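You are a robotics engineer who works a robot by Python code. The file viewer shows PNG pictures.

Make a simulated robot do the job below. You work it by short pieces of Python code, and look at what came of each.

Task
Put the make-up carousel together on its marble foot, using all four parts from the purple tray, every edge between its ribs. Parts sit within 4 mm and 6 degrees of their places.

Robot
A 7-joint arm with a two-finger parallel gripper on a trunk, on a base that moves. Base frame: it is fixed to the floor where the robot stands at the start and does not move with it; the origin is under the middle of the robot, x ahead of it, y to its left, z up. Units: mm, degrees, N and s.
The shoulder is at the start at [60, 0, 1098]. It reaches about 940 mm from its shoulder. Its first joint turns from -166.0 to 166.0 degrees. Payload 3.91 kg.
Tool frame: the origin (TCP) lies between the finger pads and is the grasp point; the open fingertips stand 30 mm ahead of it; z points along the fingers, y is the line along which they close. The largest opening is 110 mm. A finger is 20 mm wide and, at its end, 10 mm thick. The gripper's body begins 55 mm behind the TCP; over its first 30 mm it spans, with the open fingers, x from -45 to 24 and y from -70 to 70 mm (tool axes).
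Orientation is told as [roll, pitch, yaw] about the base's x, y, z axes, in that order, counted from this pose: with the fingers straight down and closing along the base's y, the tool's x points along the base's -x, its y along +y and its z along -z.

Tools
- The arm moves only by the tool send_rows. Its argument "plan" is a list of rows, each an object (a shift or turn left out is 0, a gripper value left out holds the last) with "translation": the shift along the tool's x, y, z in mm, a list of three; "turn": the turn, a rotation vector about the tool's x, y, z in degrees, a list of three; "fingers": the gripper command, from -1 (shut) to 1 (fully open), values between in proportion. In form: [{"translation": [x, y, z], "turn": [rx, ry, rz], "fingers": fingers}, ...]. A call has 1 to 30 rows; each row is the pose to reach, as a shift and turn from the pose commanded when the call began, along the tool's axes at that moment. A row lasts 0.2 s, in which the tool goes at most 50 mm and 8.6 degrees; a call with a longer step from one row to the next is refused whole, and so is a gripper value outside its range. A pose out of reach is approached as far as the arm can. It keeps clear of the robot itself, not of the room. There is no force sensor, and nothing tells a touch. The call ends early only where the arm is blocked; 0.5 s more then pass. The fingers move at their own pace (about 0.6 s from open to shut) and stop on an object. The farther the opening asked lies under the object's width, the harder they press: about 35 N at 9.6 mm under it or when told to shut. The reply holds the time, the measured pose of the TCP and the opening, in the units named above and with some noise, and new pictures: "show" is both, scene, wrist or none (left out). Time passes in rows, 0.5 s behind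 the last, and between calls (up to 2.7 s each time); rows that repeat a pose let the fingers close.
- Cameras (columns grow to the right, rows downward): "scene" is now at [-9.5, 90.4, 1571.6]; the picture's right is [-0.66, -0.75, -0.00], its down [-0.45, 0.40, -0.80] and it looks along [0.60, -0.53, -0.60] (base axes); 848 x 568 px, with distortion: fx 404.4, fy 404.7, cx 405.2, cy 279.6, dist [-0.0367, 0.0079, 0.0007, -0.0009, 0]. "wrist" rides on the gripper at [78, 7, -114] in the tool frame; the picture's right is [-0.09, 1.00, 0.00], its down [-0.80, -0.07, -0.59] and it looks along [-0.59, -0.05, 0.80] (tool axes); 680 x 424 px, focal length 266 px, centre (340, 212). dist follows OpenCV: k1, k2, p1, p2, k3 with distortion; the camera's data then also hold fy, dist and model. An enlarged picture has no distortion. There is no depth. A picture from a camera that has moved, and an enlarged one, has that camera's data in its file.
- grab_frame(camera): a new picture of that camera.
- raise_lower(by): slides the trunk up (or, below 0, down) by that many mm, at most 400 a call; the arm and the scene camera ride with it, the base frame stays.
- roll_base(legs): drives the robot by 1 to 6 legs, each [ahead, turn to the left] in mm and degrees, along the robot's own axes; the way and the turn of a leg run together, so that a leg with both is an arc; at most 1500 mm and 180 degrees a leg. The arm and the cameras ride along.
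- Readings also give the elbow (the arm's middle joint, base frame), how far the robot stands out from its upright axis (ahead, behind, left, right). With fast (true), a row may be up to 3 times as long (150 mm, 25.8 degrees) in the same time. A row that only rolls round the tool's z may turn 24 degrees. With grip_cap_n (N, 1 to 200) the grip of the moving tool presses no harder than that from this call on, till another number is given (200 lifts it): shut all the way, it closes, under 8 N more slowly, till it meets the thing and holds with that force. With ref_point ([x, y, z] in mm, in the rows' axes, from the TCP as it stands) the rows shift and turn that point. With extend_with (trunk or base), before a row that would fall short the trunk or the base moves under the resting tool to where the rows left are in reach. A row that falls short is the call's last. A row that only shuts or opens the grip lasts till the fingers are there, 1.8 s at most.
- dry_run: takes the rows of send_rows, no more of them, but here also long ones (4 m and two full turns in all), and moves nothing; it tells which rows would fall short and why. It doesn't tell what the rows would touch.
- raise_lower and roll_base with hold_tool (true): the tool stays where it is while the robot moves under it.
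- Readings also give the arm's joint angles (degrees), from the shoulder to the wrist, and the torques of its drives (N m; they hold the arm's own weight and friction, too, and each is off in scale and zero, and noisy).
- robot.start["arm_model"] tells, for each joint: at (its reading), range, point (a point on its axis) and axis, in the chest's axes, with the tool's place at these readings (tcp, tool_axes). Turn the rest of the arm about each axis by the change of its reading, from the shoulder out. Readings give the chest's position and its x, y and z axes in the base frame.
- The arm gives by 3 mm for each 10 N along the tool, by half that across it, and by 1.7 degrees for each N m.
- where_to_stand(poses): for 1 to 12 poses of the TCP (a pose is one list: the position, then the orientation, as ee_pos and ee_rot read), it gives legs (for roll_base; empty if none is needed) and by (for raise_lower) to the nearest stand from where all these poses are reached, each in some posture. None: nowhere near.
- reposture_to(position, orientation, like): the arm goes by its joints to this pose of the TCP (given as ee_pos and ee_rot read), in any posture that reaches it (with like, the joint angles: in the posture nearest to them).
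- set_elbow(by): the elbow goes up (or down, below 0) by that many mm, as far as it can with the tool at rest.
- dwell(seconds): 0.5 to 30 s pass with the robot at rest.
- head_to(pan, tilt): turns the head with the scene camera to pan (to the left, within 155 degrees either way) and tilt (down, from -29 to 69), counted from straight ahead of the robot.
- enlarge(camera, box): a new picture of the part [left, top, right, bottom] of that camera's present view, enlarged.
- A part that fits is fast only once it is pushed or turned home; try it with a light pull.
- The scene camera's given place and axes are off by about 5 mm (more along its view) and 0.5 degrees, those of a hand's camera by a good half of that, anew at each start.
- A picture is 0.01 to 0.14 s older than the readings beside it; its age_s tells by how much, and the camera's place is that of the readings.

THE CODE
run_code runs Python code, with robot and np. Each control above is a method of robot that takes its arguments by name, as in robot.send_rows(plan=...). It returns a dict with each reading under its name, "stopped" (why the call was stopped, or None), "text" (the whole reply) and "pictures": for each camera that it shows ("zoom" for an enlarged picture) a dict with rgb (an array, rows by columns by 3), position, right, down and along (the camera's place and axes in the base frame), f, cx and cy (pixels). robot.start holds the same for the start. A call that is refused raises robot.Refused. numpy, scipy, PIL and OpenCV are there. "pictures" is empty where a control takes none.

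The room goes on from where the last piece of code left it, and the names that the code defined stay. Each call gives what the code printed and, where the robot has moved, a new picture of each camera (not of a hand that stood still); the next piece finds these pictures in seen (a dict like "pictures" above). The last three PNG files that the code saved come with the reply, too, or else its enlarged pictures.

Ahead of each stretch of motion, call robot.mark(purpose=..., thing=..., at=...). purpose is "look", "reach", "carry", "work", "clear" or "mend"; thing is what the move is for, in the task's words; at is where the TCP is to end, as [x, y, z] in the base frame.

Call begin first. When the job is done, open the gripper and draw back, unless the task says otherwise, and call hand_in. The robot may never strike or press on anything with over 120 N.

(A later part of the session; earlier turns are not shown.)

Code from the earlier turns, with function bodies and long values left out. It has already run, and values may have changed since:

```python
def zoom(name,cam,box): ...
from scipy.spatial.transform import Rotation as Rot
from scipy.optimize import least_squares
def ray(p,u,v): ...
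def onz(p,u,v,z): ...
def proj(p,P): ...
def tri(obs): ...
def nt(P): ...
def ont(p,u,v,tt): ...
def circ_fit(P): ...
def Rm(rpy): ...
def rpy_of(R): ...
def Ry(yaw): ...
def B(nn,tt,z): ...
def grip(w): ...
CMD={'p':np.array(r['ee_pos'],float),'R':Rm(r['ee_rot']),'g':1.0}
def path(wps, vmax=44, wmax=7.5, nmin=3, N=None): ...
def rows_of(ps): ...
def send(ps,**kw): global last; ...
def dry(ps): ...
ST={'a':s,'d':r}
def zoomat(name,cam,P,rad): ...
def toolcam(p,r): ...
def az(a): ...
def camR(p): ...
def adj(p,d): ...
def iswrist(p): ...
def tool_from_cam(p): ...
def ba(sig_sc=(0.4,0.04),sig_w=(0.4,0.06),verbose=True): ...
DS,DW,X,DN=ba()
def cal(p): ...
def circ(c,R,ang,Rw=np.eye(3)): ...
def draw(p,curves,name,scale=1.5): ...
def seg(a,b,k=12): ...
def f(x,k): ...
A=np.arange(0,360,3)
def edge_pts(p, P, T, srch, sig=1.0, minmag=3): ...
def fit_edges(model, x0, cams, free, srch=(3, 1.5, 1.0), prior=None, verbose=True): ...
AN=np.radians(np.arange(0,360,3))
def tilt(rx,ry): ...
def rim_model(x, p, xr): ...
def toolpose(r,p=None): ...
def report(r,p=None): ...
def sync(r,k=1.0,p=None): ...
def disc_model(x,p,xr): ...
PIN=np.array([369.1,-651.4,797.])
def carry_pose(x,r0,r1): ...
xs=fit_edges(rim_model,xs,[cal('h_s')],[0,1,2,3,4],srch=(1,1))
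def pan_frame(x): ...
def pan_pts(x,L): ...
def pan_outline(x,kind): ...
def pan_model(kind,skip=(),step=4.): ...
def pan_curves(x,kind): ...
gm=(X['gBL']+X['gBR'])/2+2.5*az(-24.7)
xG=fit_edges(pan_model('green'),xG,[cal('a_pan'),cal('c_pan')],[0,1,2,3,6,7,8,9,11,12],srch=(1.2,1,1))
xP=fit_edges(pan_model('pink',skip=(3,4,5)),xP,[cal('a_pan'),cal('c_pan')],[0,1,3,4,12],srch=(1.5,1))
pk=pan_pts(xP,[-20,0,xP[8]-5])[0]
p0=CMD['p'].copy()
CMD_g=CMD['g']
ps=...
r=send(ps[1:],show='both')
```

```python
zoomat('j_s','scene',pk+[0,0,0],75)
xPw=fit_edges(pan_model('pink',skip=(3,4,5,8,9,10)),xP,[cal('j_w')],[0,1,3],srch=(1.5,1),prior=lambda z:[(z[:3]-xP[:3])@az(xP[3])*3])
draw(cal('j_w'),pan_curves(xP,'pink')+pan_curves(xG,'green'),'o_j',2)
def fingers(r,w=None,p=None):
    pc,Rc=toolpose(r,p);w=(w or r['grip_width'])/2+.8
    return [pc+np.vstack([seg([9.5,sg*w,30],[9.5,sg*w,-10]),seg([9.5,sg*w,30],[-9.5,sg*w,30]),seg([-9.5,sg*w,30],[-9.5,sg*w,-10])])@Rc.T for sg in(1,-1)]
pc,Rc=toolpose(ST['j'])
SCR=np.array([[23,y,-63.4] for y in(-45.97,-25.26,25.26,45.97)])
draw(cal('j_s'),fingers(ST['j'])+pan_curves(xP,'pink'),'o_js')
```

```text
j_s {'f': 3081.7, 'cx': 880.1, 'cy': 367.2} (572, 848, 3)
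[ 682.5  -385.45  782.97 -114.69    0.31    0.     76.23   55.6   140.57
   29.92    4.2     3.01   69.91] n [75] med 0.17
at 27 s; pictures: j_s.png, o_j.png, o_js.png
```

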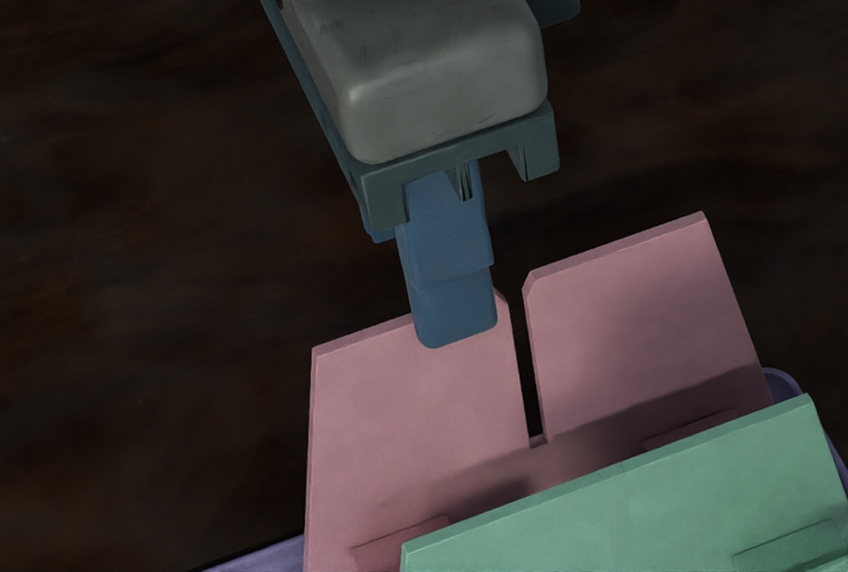

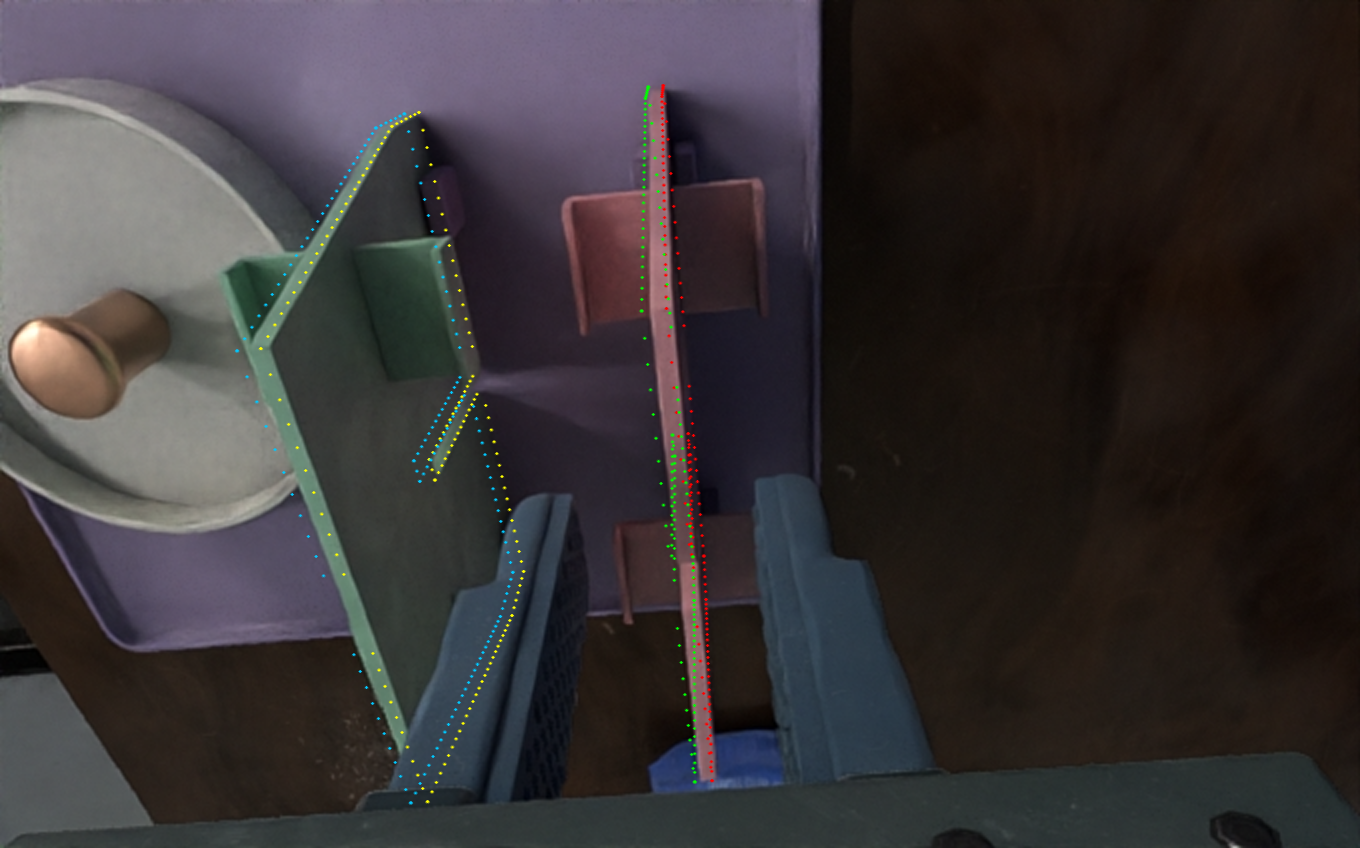

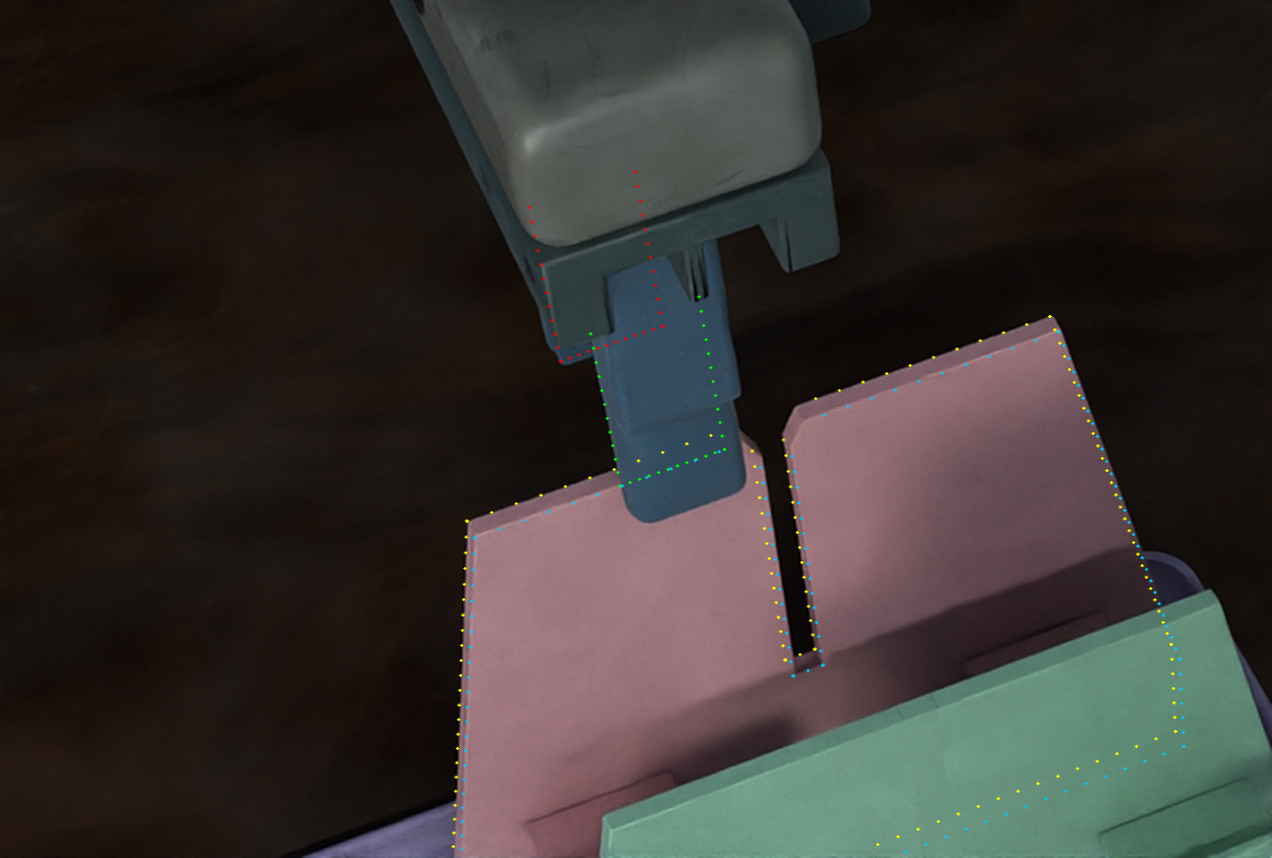

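```python
def pan_model2(kind,skip_s=(),skip_w=(3,4,5,8,9,10)):
    ms=pan_model(kind,skip_s)
    def m(x,p,xr):
        if not iswrist(p): return ms(x,p,xr)
        # wrist: both long edges of the top and of the near slope
        wb,wt,H,hv,th=x[6:11];c=pan_frame(xr).T@(p['position']-xr[:3]);sg=np.sign(c[0]);P=[];T=[]
        for sd in(1,-1):
            for a,b,k in(((sg*wt,H),(sg*12,H),10),((-sg*12,H),(-sg*wt,H),8),((sg*wb,hv),(sg*wt,H),14)):
                q=seg([a[0],sd*th/2,a[1]],[b[0],sd*th/2,b[1]],k+2)[1:-1];P.append(q);d=q[1]-q[0];T.append(np.tile(d/np.linalg.norm(d),(k,1)))
        return pan_pts(x,np.vstack(P)),np.vstack(T)@pan_frame(xr).T
    return m
x0=xG.copy();x0[4]=-0.4;x0[8]=138.3;x0[10]=4.3
xG=fit_edges(pan_model2('green'),x0,[cal('a_pan'),cal('c_pan'),cal('j_w')],[0,1,2,3,4,6,7,8,9,10,11,12],srch=(1.2,1,1))
x0=xP.copy();x0[6:12]=xG[6:12];x0[2]=xG[2];x0[4]=-0.3;x0[:3]+=0.7*az(-24.7)
xP=fit_edges(pan_model2('pink',(3,4,5)),x0,[cal('a_pan'),cal('c_pan'),cal('j_s'),cal('j_w')],[0,1,2,3,4,10,12],srch=(1.2,1,1))
draw(cal('j_w'),pan_curves(xP,'pink')+pan_curves(xG,'green'),'o_j',2)
pk=pan_pts(xP,[-20,0,xP[8]-5])[0];print(pk)
```

```text
[ 618.34 -356.45  782.49 -114.71    0.13    0.     76.27   55.66  140.04
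   29.68    3.85    3.01   70.69] n [145, 145, 58] med 0.09
[ 681.94 -385.6   782.47 -114.71    0.16    0.     76.27   55.66  140.04
   29.68    4.05    3.01   69.23] n [97, 113, 98, 64] med 0.16
[ 690.  -367.3  917.5]
at 27 s; pictures: o_j.png
```

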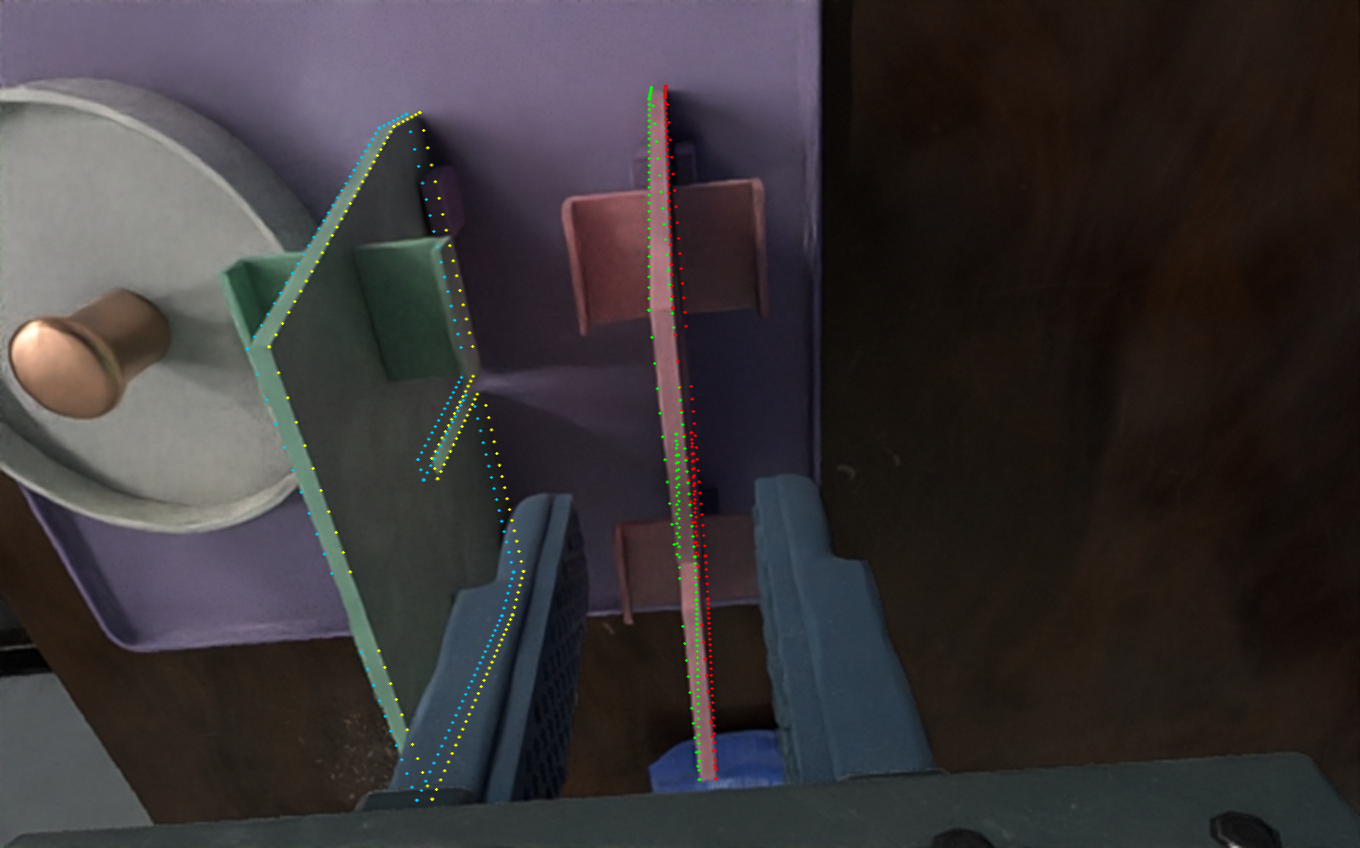

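```python
sync(ST['j'],0.8)
pk=pk+0.3*az(-24.7)
ps=path([(pk,Ry(-114.7),grip(20))],vmax=20)
ps+=[(pk,Ry(-114.7),grip(20)),(pk,Ry(-114.7),-1.0)]
r=send(ps,show='both');ST['k']=r;report(r)
zoom('k_w','wrist',[200,0,480,260]);zoomat('k_s','scene',pk+[0,-15,-50],90);
xk=fit_edges(pan_model2('pink',(3,4,5)),xP,[cal('k_s'),cal('k_w')],[0,1,2,3,4,5],srch=(1.2,1,1))
draw(cal('k_w'),pan_curves(xk,'pink'),'o_k',2)
```

```text
rows 6 stopped None t 29.0 pos [690.0, -368.6, 917.5] rot [-0.3, 0.1, -114.8] w 3.8 err [-0.2 -1.2 -0. ] [-0.3  0.1 -0.1]
 q [-36.9, 43.9, 2.8, 91.4, -2.6, 44.9, 97.9] tau [0.64, -20.1, -0.5, -4.52, 0.12, 0.1, 0.08] elbow [429.1, -288.9, 1343.9] chest [124.3, -135.7, 1098.7]
cam-tool [ 691.35 -367.57  918.39] [  -0.14    0.09 -114.82] -cmd [ 1.12 -0.18  0.89] [ 0.14  0.08 -0.12]
k_w {'f': 434.5, 'cx': 340.0, 'cy': 345.7} (424, 680, 3)
k_s {'f': 2714.7, 'cx': 775.2, 'cy': 283.1} (572, 848, 3)
[ 681.76 -385.56  782.11 -115.16   -0.18    0.17   76.27   55.66  140.04
   29.68    4.05    3.01   69.23] n [108, 46] med 0.11
at 29 s; pictures: scene, wrist, k_w.png, k_s.png, o_k.png
```

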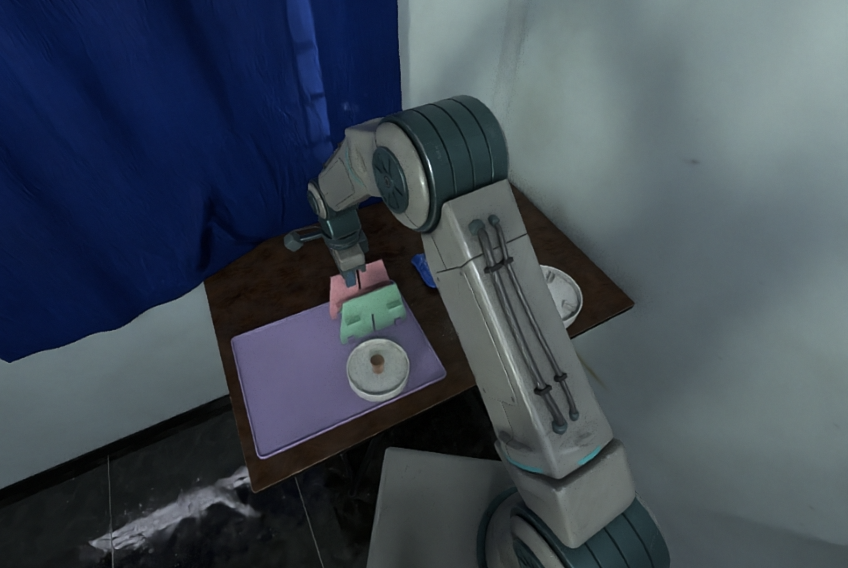

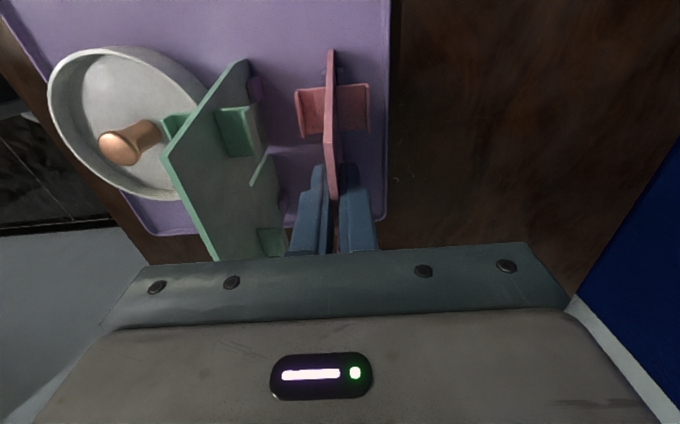

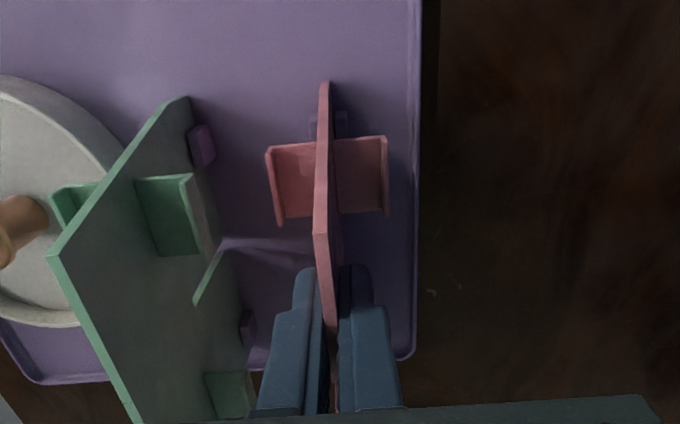

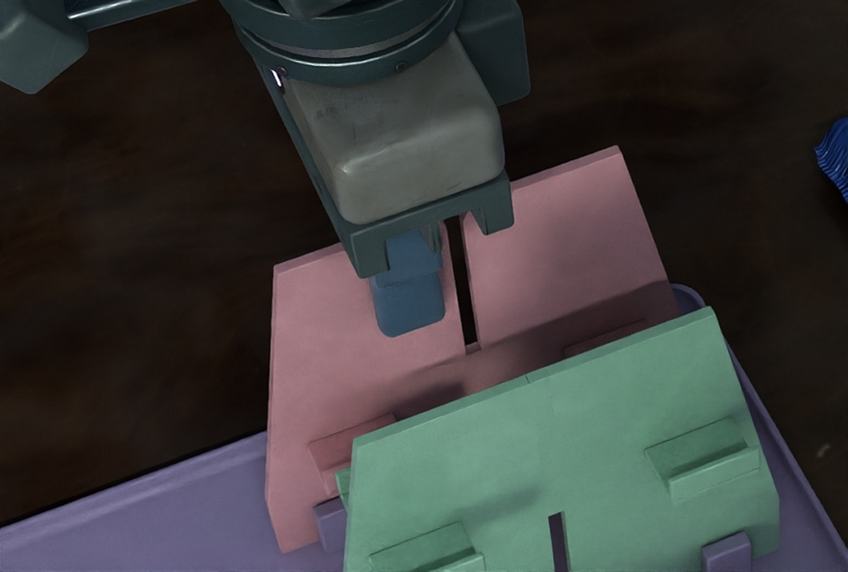

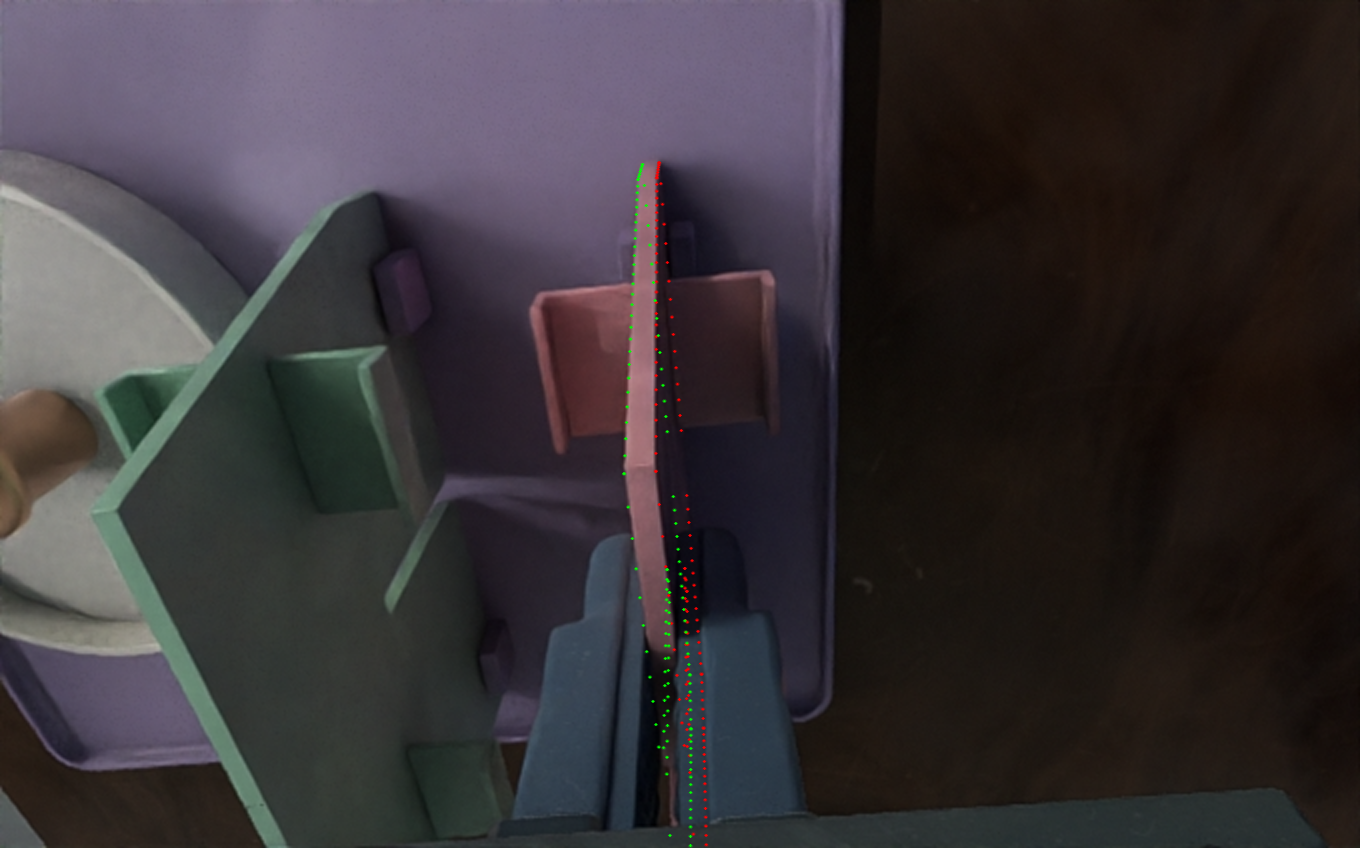

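```python
xi=fit_edges(rim_model,xs,[cal('i_s'),cal('i_big')],[0,1,2,3,4],srch=(1,1))
xi_s=fit_edges(rim_model,xi,[cal('i_s')],[0,1],srch=(1,1))
RT=[('i_s',1,1,-1,231,191),('i_s',1,0,-1,307,225),('i_s',1,1,1,219,214),('i_s',1,0,1,297,246),
('i_s',3,0,1,579,335),('i_s',3,1,1,664,368),('i_s',3,0,-1,571,360),('i_s',3,1,-1,654,395),
('i_s',0,1,1,487,134),('i_s',0,1,-1,521,147),('i_s',2,0,-1,372,384),('i_s',2,0,1,404,398),
('i_big',2,1,1,590,73),('i_big',2,1,-1,606,106),('i_big',2,0,1,483,160),('i_big',2,0,-1,501,185),('i_big',3,0,-1,281,178),('i_big',3,0,1,252,206),('i_big',1,1,1,471,375),('i_big',1,1,-1,442,391)]
def ribpt(x,k,o,sd): return np.array([x[0],x[1],x[2]])+az(x[3]+90*k)*(x[5] if o else x[4])+az(x[3]+90*k+90)*sd*x[6]
S=least_squares(lambda x:np.concatenate([proj(cal(a),ribpt(x,k,o,sd))[0]-[u,v] for a,k,o,sd,u,v in RT]),[369.3,-651.3,829,-80,43,70,6.2],loss='soft_l1')
with np.printoptions(precision=2):print(S.x)
print(S.fun.reshape(-1,2).T);xr_=S.x
def rib_curves(x): return [np.vstack([seg(ribpt(x,k,0,sd),ribpt(x,k,1,sd),8) for k in range(4) for sd in(1,-1)])]
```

```text
[ 369.36 -650.84  835.43    0.13   -0.01   80.74   78.04] n [113, 46] med 0.05
[ 369.33 -650.81  835.43    0.13   -0.01   80.74   78.04] n [113] med 0.04
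[ 369.42 -650.98  830.63  -80.22   45.07   71.71    5.64]
[[-0.7  0.5 -1.  -1.5  0.4 -0.8 -2.  -0.8  0.7 -0.3  0.2  3.  -0.4 -1.5
   0.4 -0.5  3.1  1.7 -2.  -1. ]
 [-1.4 -3.6 -1.2 -0.9 -1.3  0.3 -1.1 -1.  -0.5 -0.5 -2.4 -1.5 -2.  -2.7
  -4.2 -2.9 -4.8 -3.  -3.3 -2.9]]
at 29 s; pictures: none, as the robot has not moved
```

```python
sync(ST['k'],0.5)
pc,Rc=toolpose(ST['k']);off=Rc.T@(xk[:3]-pc);print(off)
DC=np.array([369.4,-650.9,817.4])
def tcp_for(c,yaw,off): return np.array(c)-Ry(yaw)@off
p0=CMD['p'].copy()
ps=path([(p0+[0,0,38],None),(tcp_for(B(776,215,862),-113,off),Ry(-113)),(tcp_for(B(705,365,872),-98,off),Ry(-98)),(tcp_for(DC+[3,3,48],-80.2,off),Ry(-80.2)),(tcp_for(DC+[0,0,28],-80.2,off),Ry(-80.2))],vmax=36)
robot.mark(purpose='carry',thing='pink panel into the ribs of the big dish',at=tcp_for(DC,-80.2,off).round().tolist())
r=send(ps,show='both');ST['l']=r;report(r)
zoom('l_w','wrist',[160,0,520,260]);zoom('l_w2','wrist',[270,10,390,110]);zoomat('l_s','scene',DC+[0,0,70],120);
```

```text
[-20.6  -0.8 136.3]
rows 18 stopped None t 33.0 pos [365.8, -631.8, 983.5] rot [0.0, 0.2, -79.9] w 3.8 err [-0.9 -1.3  1.8] [0.  0.2 0.3]
 q [13.0, 29.6, 7.3, 106.0, -5.1, 44.8, 19.4] tau [0.71, -18.15, -0.44, -6.54, 0.01, 0.05, 0.21] elbow [238.0, -392.6, 1407.9] chest [124.3, -136.0, 1098.6]
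cam-tool [ 366.74 -631.36  982.19] [  0.07   0.15 -79.9 ] -cmd [ 0.02 -0.86  0.54] [ 0.16 -0.04  0.3 ]
l_w {'f': 434.5, 'cx': 340.0, 'cy': 345.7} (424, 680, 3)
l_w2 {'f': 1129.7, 'cx': 382.4, 'cy': 856.5} (424, 680, 3)
l_s {'f': 1968.9, 'cx': -291.8, 'cy': 306.6} (572, 848, 3)
at 33 s; pictures: scene, wrist, l_w.png, l_w2.png, l_s.png
```

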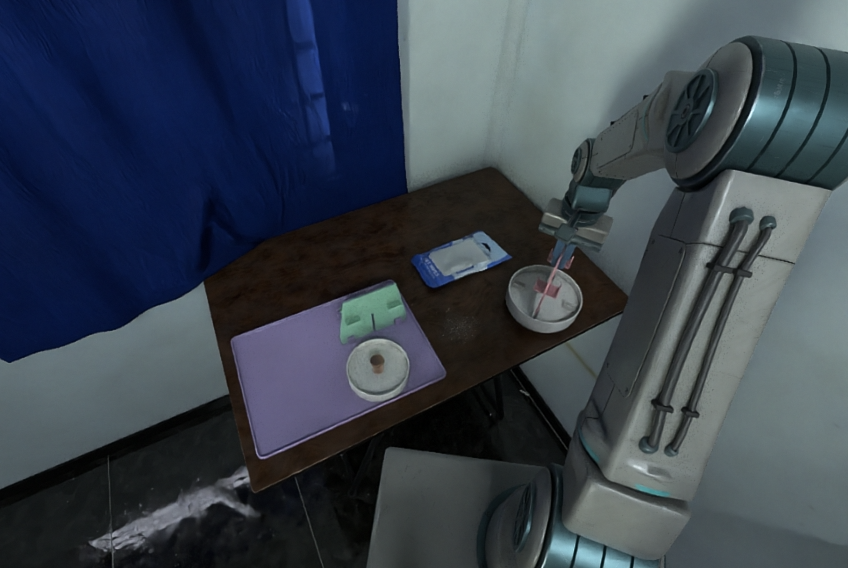

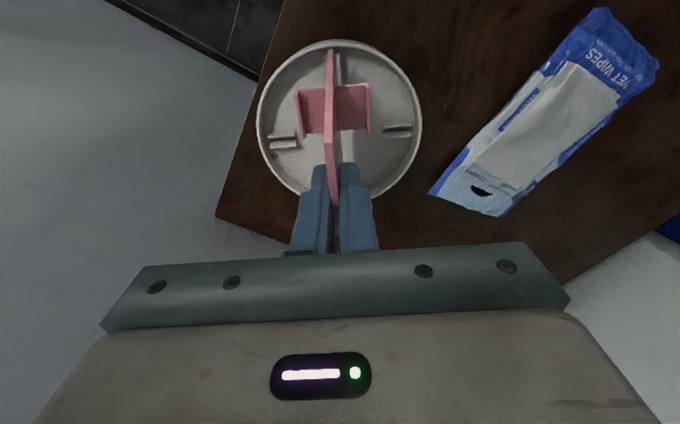

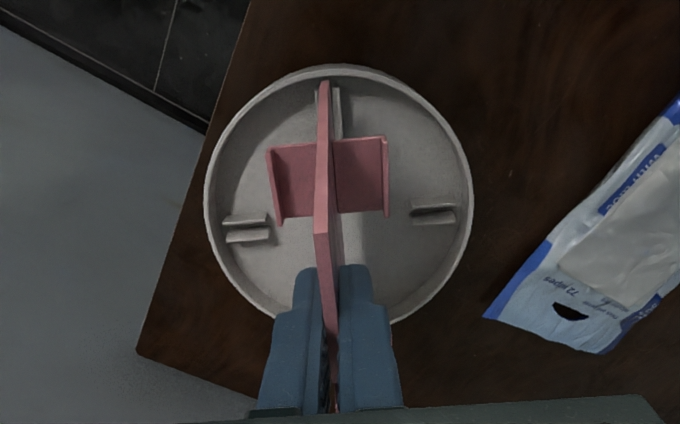

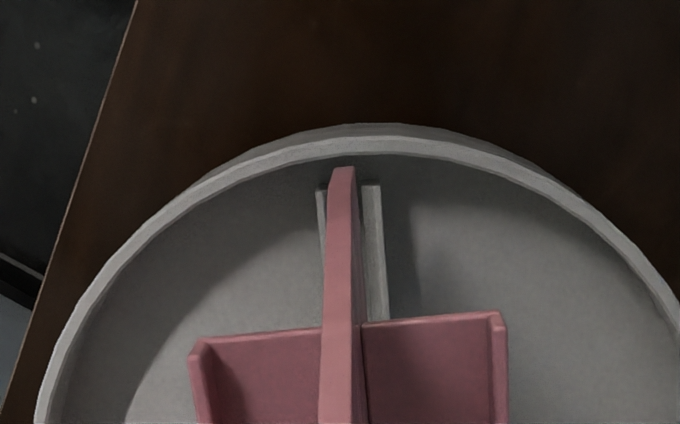

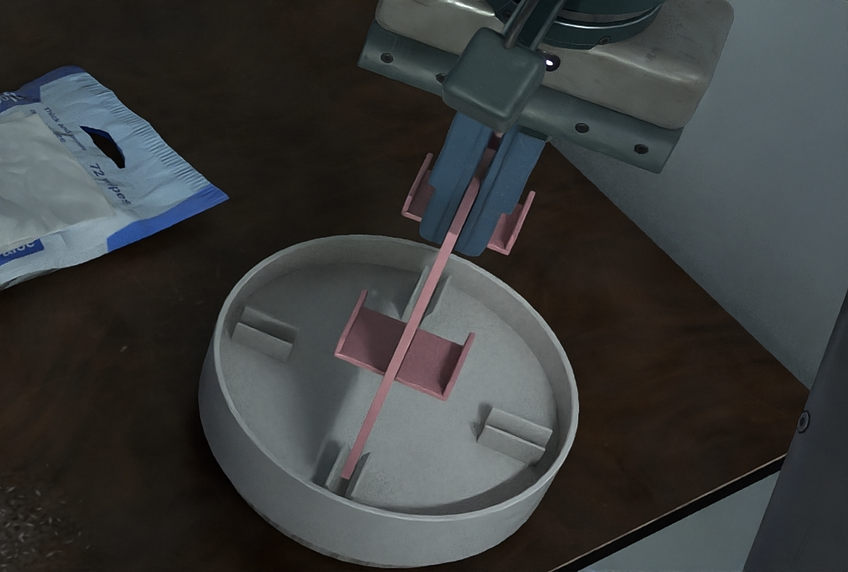

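```python
zoom('l_s2','scene',[520,270,570,330]);
xl=fit_edges(rim_model,xi,[cal('l_w')],[0,1,2],srch=(2,1,1))
xls=fit_edges(rim_model,xi,[cal('l_s')],[0,1],srch=(1,1))
def carry_pan(x,r0,r1):
    p0,Ra=toolpose(r0);p1,Rb=toolpose(r1);D=Rb@Ra.T;y=x.copy();y[:3]=p1+D@(x[:3]-p0)
    e=Rot.from_matrix(D@pan_frame(x)).as_euler('xyz',degrees=True);y[3],y[4],y[5]=e[2],e[0],e[1];return y
y=carry_pan(xk,ST['k'],ST['l'])
with np.printoptions(precision=2):
    print(y[:6])
    for nm,q,z in(('l_w2',(344,167),y[2]+29.7),('l_s',(346,478),y[2])):
        P=onz(cal(nm),*q,z);c=(xl if nm=='l_w2' else xls)[:3];print(nm,P,(P-c)@az(-80.2),(P-c)@az(9.8))
    for q in((320,189),(379,186)):
        P=onz(cal('l_w2'),*q,xl[2]-4.8);print((P-xl[:3])@az(-80.2),(P-xl[:3])@az(9.8))
    for sx in(-76.3,0,76.3):
        P=pan_pts(y,[sx,0,0])[0];print('model',(P-xl[:3])@az(-80.2),(P-xl[:3])@az(9.8),P[2])
draw(cal('l_s2'),pan_curves(y,'pink')+rib_curves(xr_),'o_ls');draw(cal('l_w2'),pan_curves(y,'pink')+rib_curves(xr_)+[circ(xl[:3],78,A)],'o_lw')
```

```text
l_s2 {'f': 3831.6, 'cx': -908.4, 'cy': 91.6} (572, 848, 3)
[ 369.68 -651.43  836.09    0.13   -0.01   80.74   78.04] n [102] med 0.08
[ 369.44 -650.88  835.43    0.13   -0.01   80.74   78.04] n [118] med 0.09
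[ 369.63 -651.37  845.88  -80.24    0.03    0.23]
l_w2 [ 357.37 -573.21  875.58] -79.17054752827273 1.1835894453035314
l_s [ 355.61 -576.58  845.88] -75.56200200100278 -0.9812590504036627
-72.01143535020216 -5.439607739518363
-71.55678508184964 6.330255514760949
model -76.36055962740059 0.017093481983440458 846.1892446707391
model -0.061197748548203625 -0.037958760296265076 845.8820865184008
model 76.23816413030418 -0.09301100257596971 845.5749283660625
at 33 s; pictures: l_s2.png, o_ls.png, o_lw.png
```

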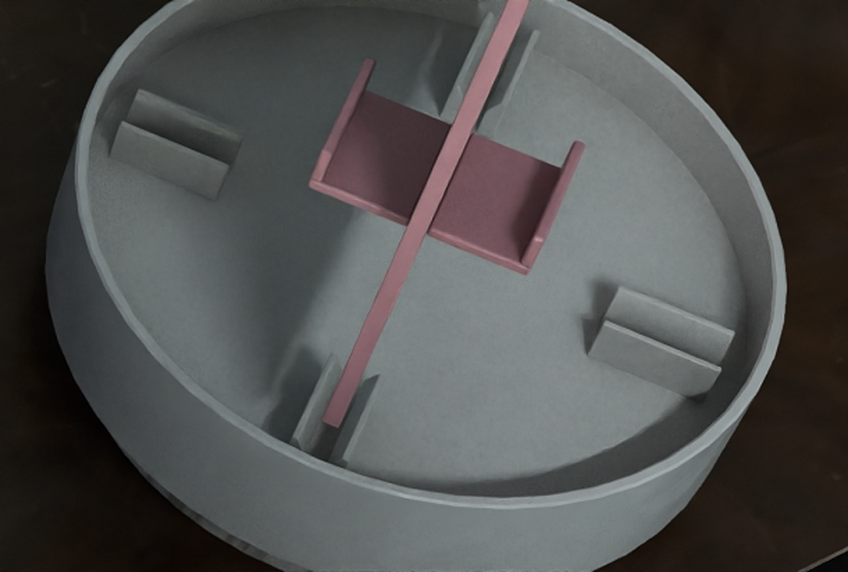

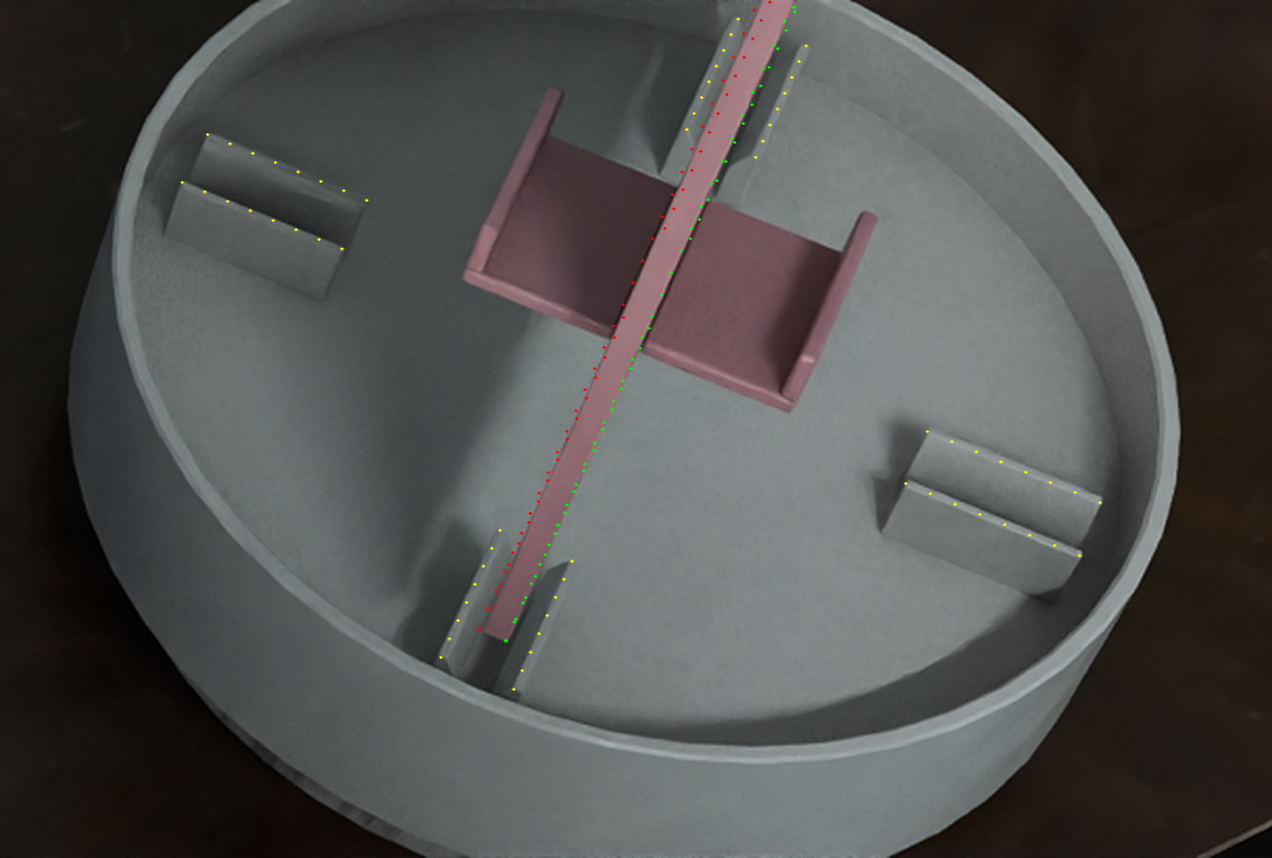

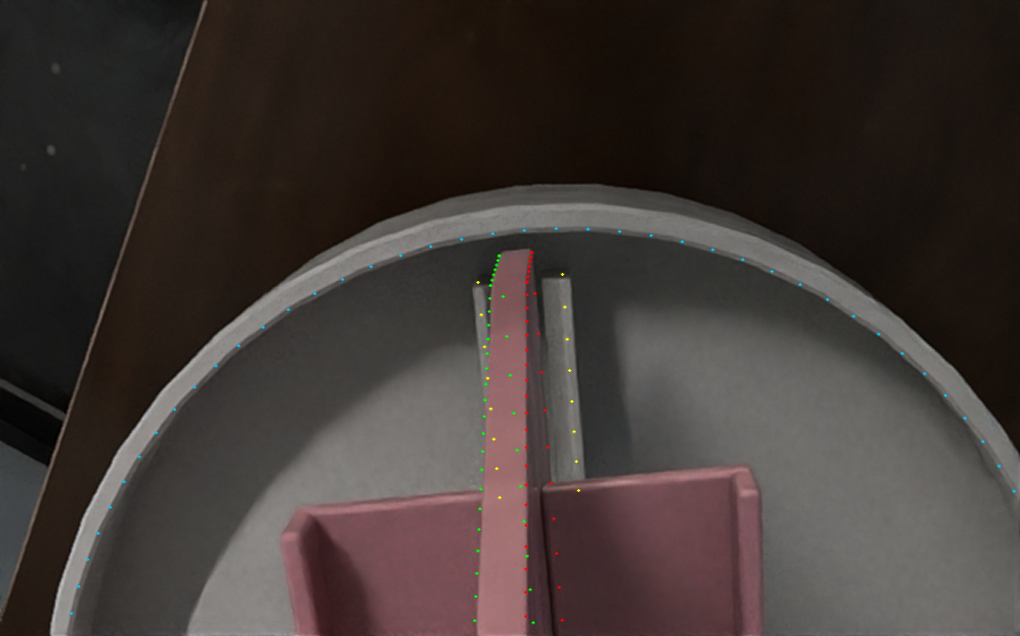

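```python
d=0.3*az(-80.2)+0.25*az(9.8)
ps=path([(CMD['p']+d+[0,0,-8],None),(CMD['p']+d+[0,0,-29.5],None)],vmax=6)
r=send(ps,show='both');ST['m']=r;report(r)
zoom('m_w','wrist',[160,0,520,260]);zoom('m_w2','wrist',[270,10,390,110]);zoom('m_s2','scene',[505,255,585,335]);
xm_=fit_edges(rim_model,xi,[cal('m_w')],[0,1,2],srch=(2,1,1));fit_edges(rim_model,xi,[cal('m_s2')],[0,1,2,3,4],srch=(1,1))
y2=carry_pan(xk,ST['k'],ST['m']);print(y2[:6])
```

```text
rows 7 stopped None t 34.7 pos [365.8, -632.2, 951.3] rot [-0.1, 0.1, -80.0] w 3.8 err [-1.2 -1.5 -0.9] [-0.1  0.1  0.2]
 q [12.4, 32.5, 6.8, 106.9, -5.6, 41.0, 20.0] tau [0.3, -17.47, -0.46, -4.85, -0.07, -0.02, 0.21] elbow [240.8, -408.5, 1396.8] chest [124.2, -135.7, 1098.6]
cam-tool [ 366.32 -632.09  951.85] [ -0.09   0.12 -80.06] -cmd [-0.7  -1.34 -0.3 ] [0.1  0.11 0.14]
m_w {'f': 434.5, 'cx': 340.0, 'cy': 345.7} (424, 680, 3)
m_w2 {'f': 1129.7, 'cx': 382.4, 'cy': 856.5} (424, 680, 3)
m_s2 {'f': 2869.5, 'cx': -574.8, 'cy': 175.9} (572, 848, 3)
[ 368.5  -651.87  834.87    0.13   -0.01   80.74   78.04] n [103] med 0.04
[ 369.49 -651.08  835.26    0.1     0.06   80.74   78.04] n [107] med 0.06
[ 368.8 -652.2  815.6  -80.4   -0.1    0.2]
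at 35 s; pictures: scene, wrist, m_w.png, m_w2.png, m_s2.png
```

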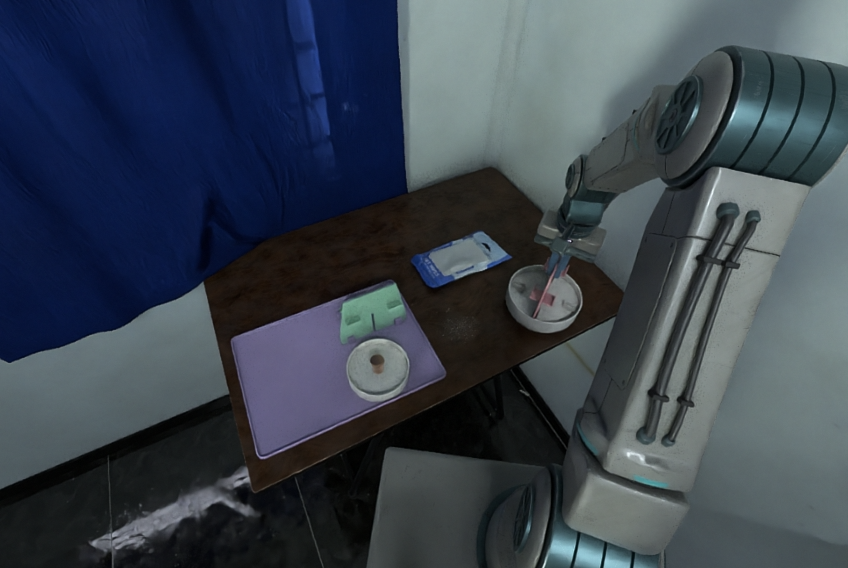

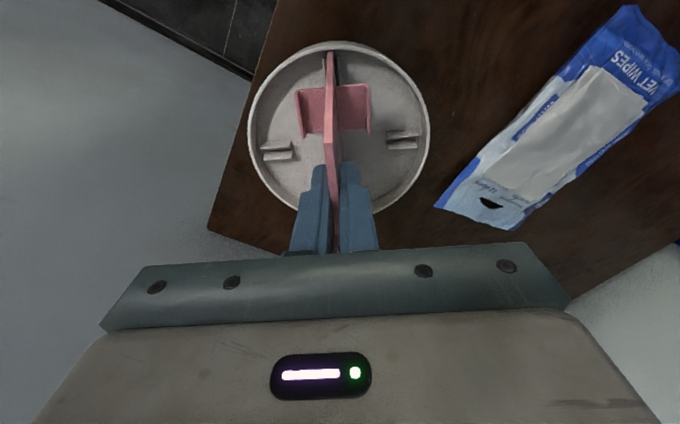

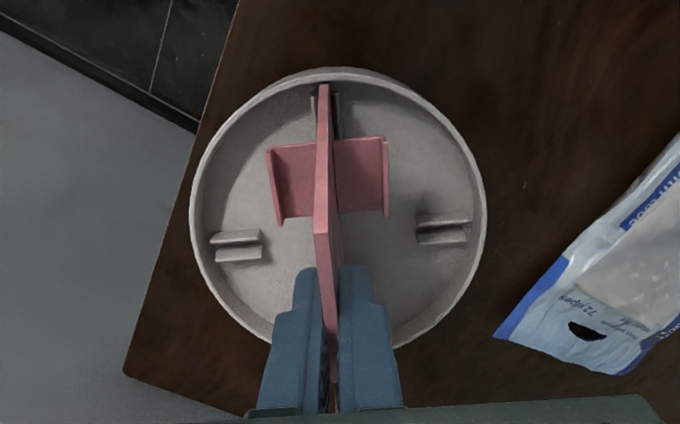

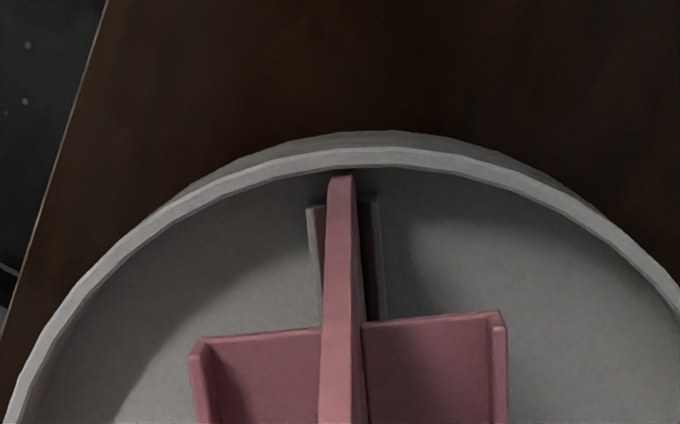

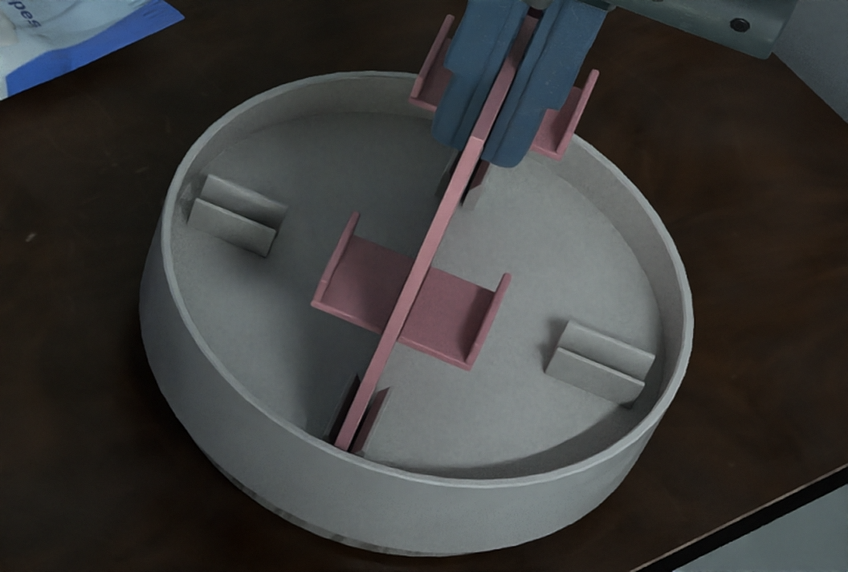

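```python
def floor_model(x,p,xr):
    e=np.c_[np.cos(AN),np.sin(AN),0*AN];T=np.c_[-np.sin(AN),np.cos(AN),0*AN]
    v=p['position']-xr[:3];v[2]=0;k=(e@v)/np.linalg.norm(v)<-0.5
    return (x[:3]+e*x[3])[k],T[k]
fit_edges(floor_model,[369.4,-651,816,78],[cal('m_s2'),cal('l_s2')],[2],srch=(1.5,1))
sync(ST['m'],0.5)
gk=pan_pts(xG,[-22,0,xG[8]-5])[0];print(gk)
p0=CMD['p'].copy()
robot.mark(purpose='clear',thing='pink panel',at=(p0+[0,0,50]).round().tolist())
r=send([(p0,CMD['R'],grip(26))])
ps=path([(p0+[0,0,48],None,grip(28)),(p0+[25,30,66],Ry(-84),grip(30)),(gk+[-25,-45,70],Ry(-111),grip(30)),(gk+[0,0,50],Ry(-114.7),grip(30))],vmax=40)
robot.mark(purpose='reach',thing='green panel',at=gk.round().tolist())
r=send(ps,show='both');ST['n']=r;report(r)
zoom('n_w','wrist',[200,20,480,270]);zoomat('n_s','scene',gk+[0,-15,-55],95);
xn=fit_edges(pan_model2('green'),xG,[cal('n_w')],[0,1,3],srch=(1.5,1),prior=lambda z:[(z[:3]-xG[:3])@az(xG[3])*3])
draw(cal('n_w'),pan_curves(xn,'green'),'o_n',2)
```

```text
[ 369.4  -651.    817.51   78.  ] n [22, 27] med 0.09
[ 627.3 -336.3  917.5]
rows 1 stopped None t 35.2 pos [365.9, -632.1, 951.1] rot [-0.1, 0.1, -80.0] w 26.7 err [-0.8 -0.7 -0.9] [-0.1  0.   0.1]
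 q [12.4, 32.5, 6.7, 107.0, -5.6, 40.9, 20.0] tau [0.97, -17.44, -0.2, -6.11, 0.1, 0.15, 0.0] elbow [238.0, -407.4, 1399.5] chest [124.3, -135.9, 1098.5]
rows 13 stopped None t 38.3 pos [626.4, -335.3, 966.9] rot [-0.1, 0.0, -114.6] w 30.5 err [-0.9  1.  -0.6] [-0.1  0.   0.1]
 q [-35.7, 31.2, 5.4, 106.4, -4.2, 42.7, 100.4] tau [0.34, -17.72, -0.75, -6.58, -0.06, -0.04, 0.14] elbow [372.8, -266.9, 1404.7] chest [124.3, -135.9, 1098.9]
cam-tool [ 626.1  -335.85  966.87] [  -0.1     0.03 -114.62] -cmd [-1.16  0.48 -0.66] [0.07 0.08 0.08]
n_w {'f': 451.9, 'cx': 340.0, 'cy': 325.6} (424, 680, 3)
n_s {'f': 2478.3, 'cx': 677.0, 'cy': 120.5} (572, 848, 3)
[ 617.64 -356.13  782.49 -114.66    0.13    0.     76.27   55.66  140.04
   29.68    3.85    3.01   70.69] n [64] med 0.1
at 38 s; pictures: scene, wrist, n_w.png, n_s.png, o_n.png
```

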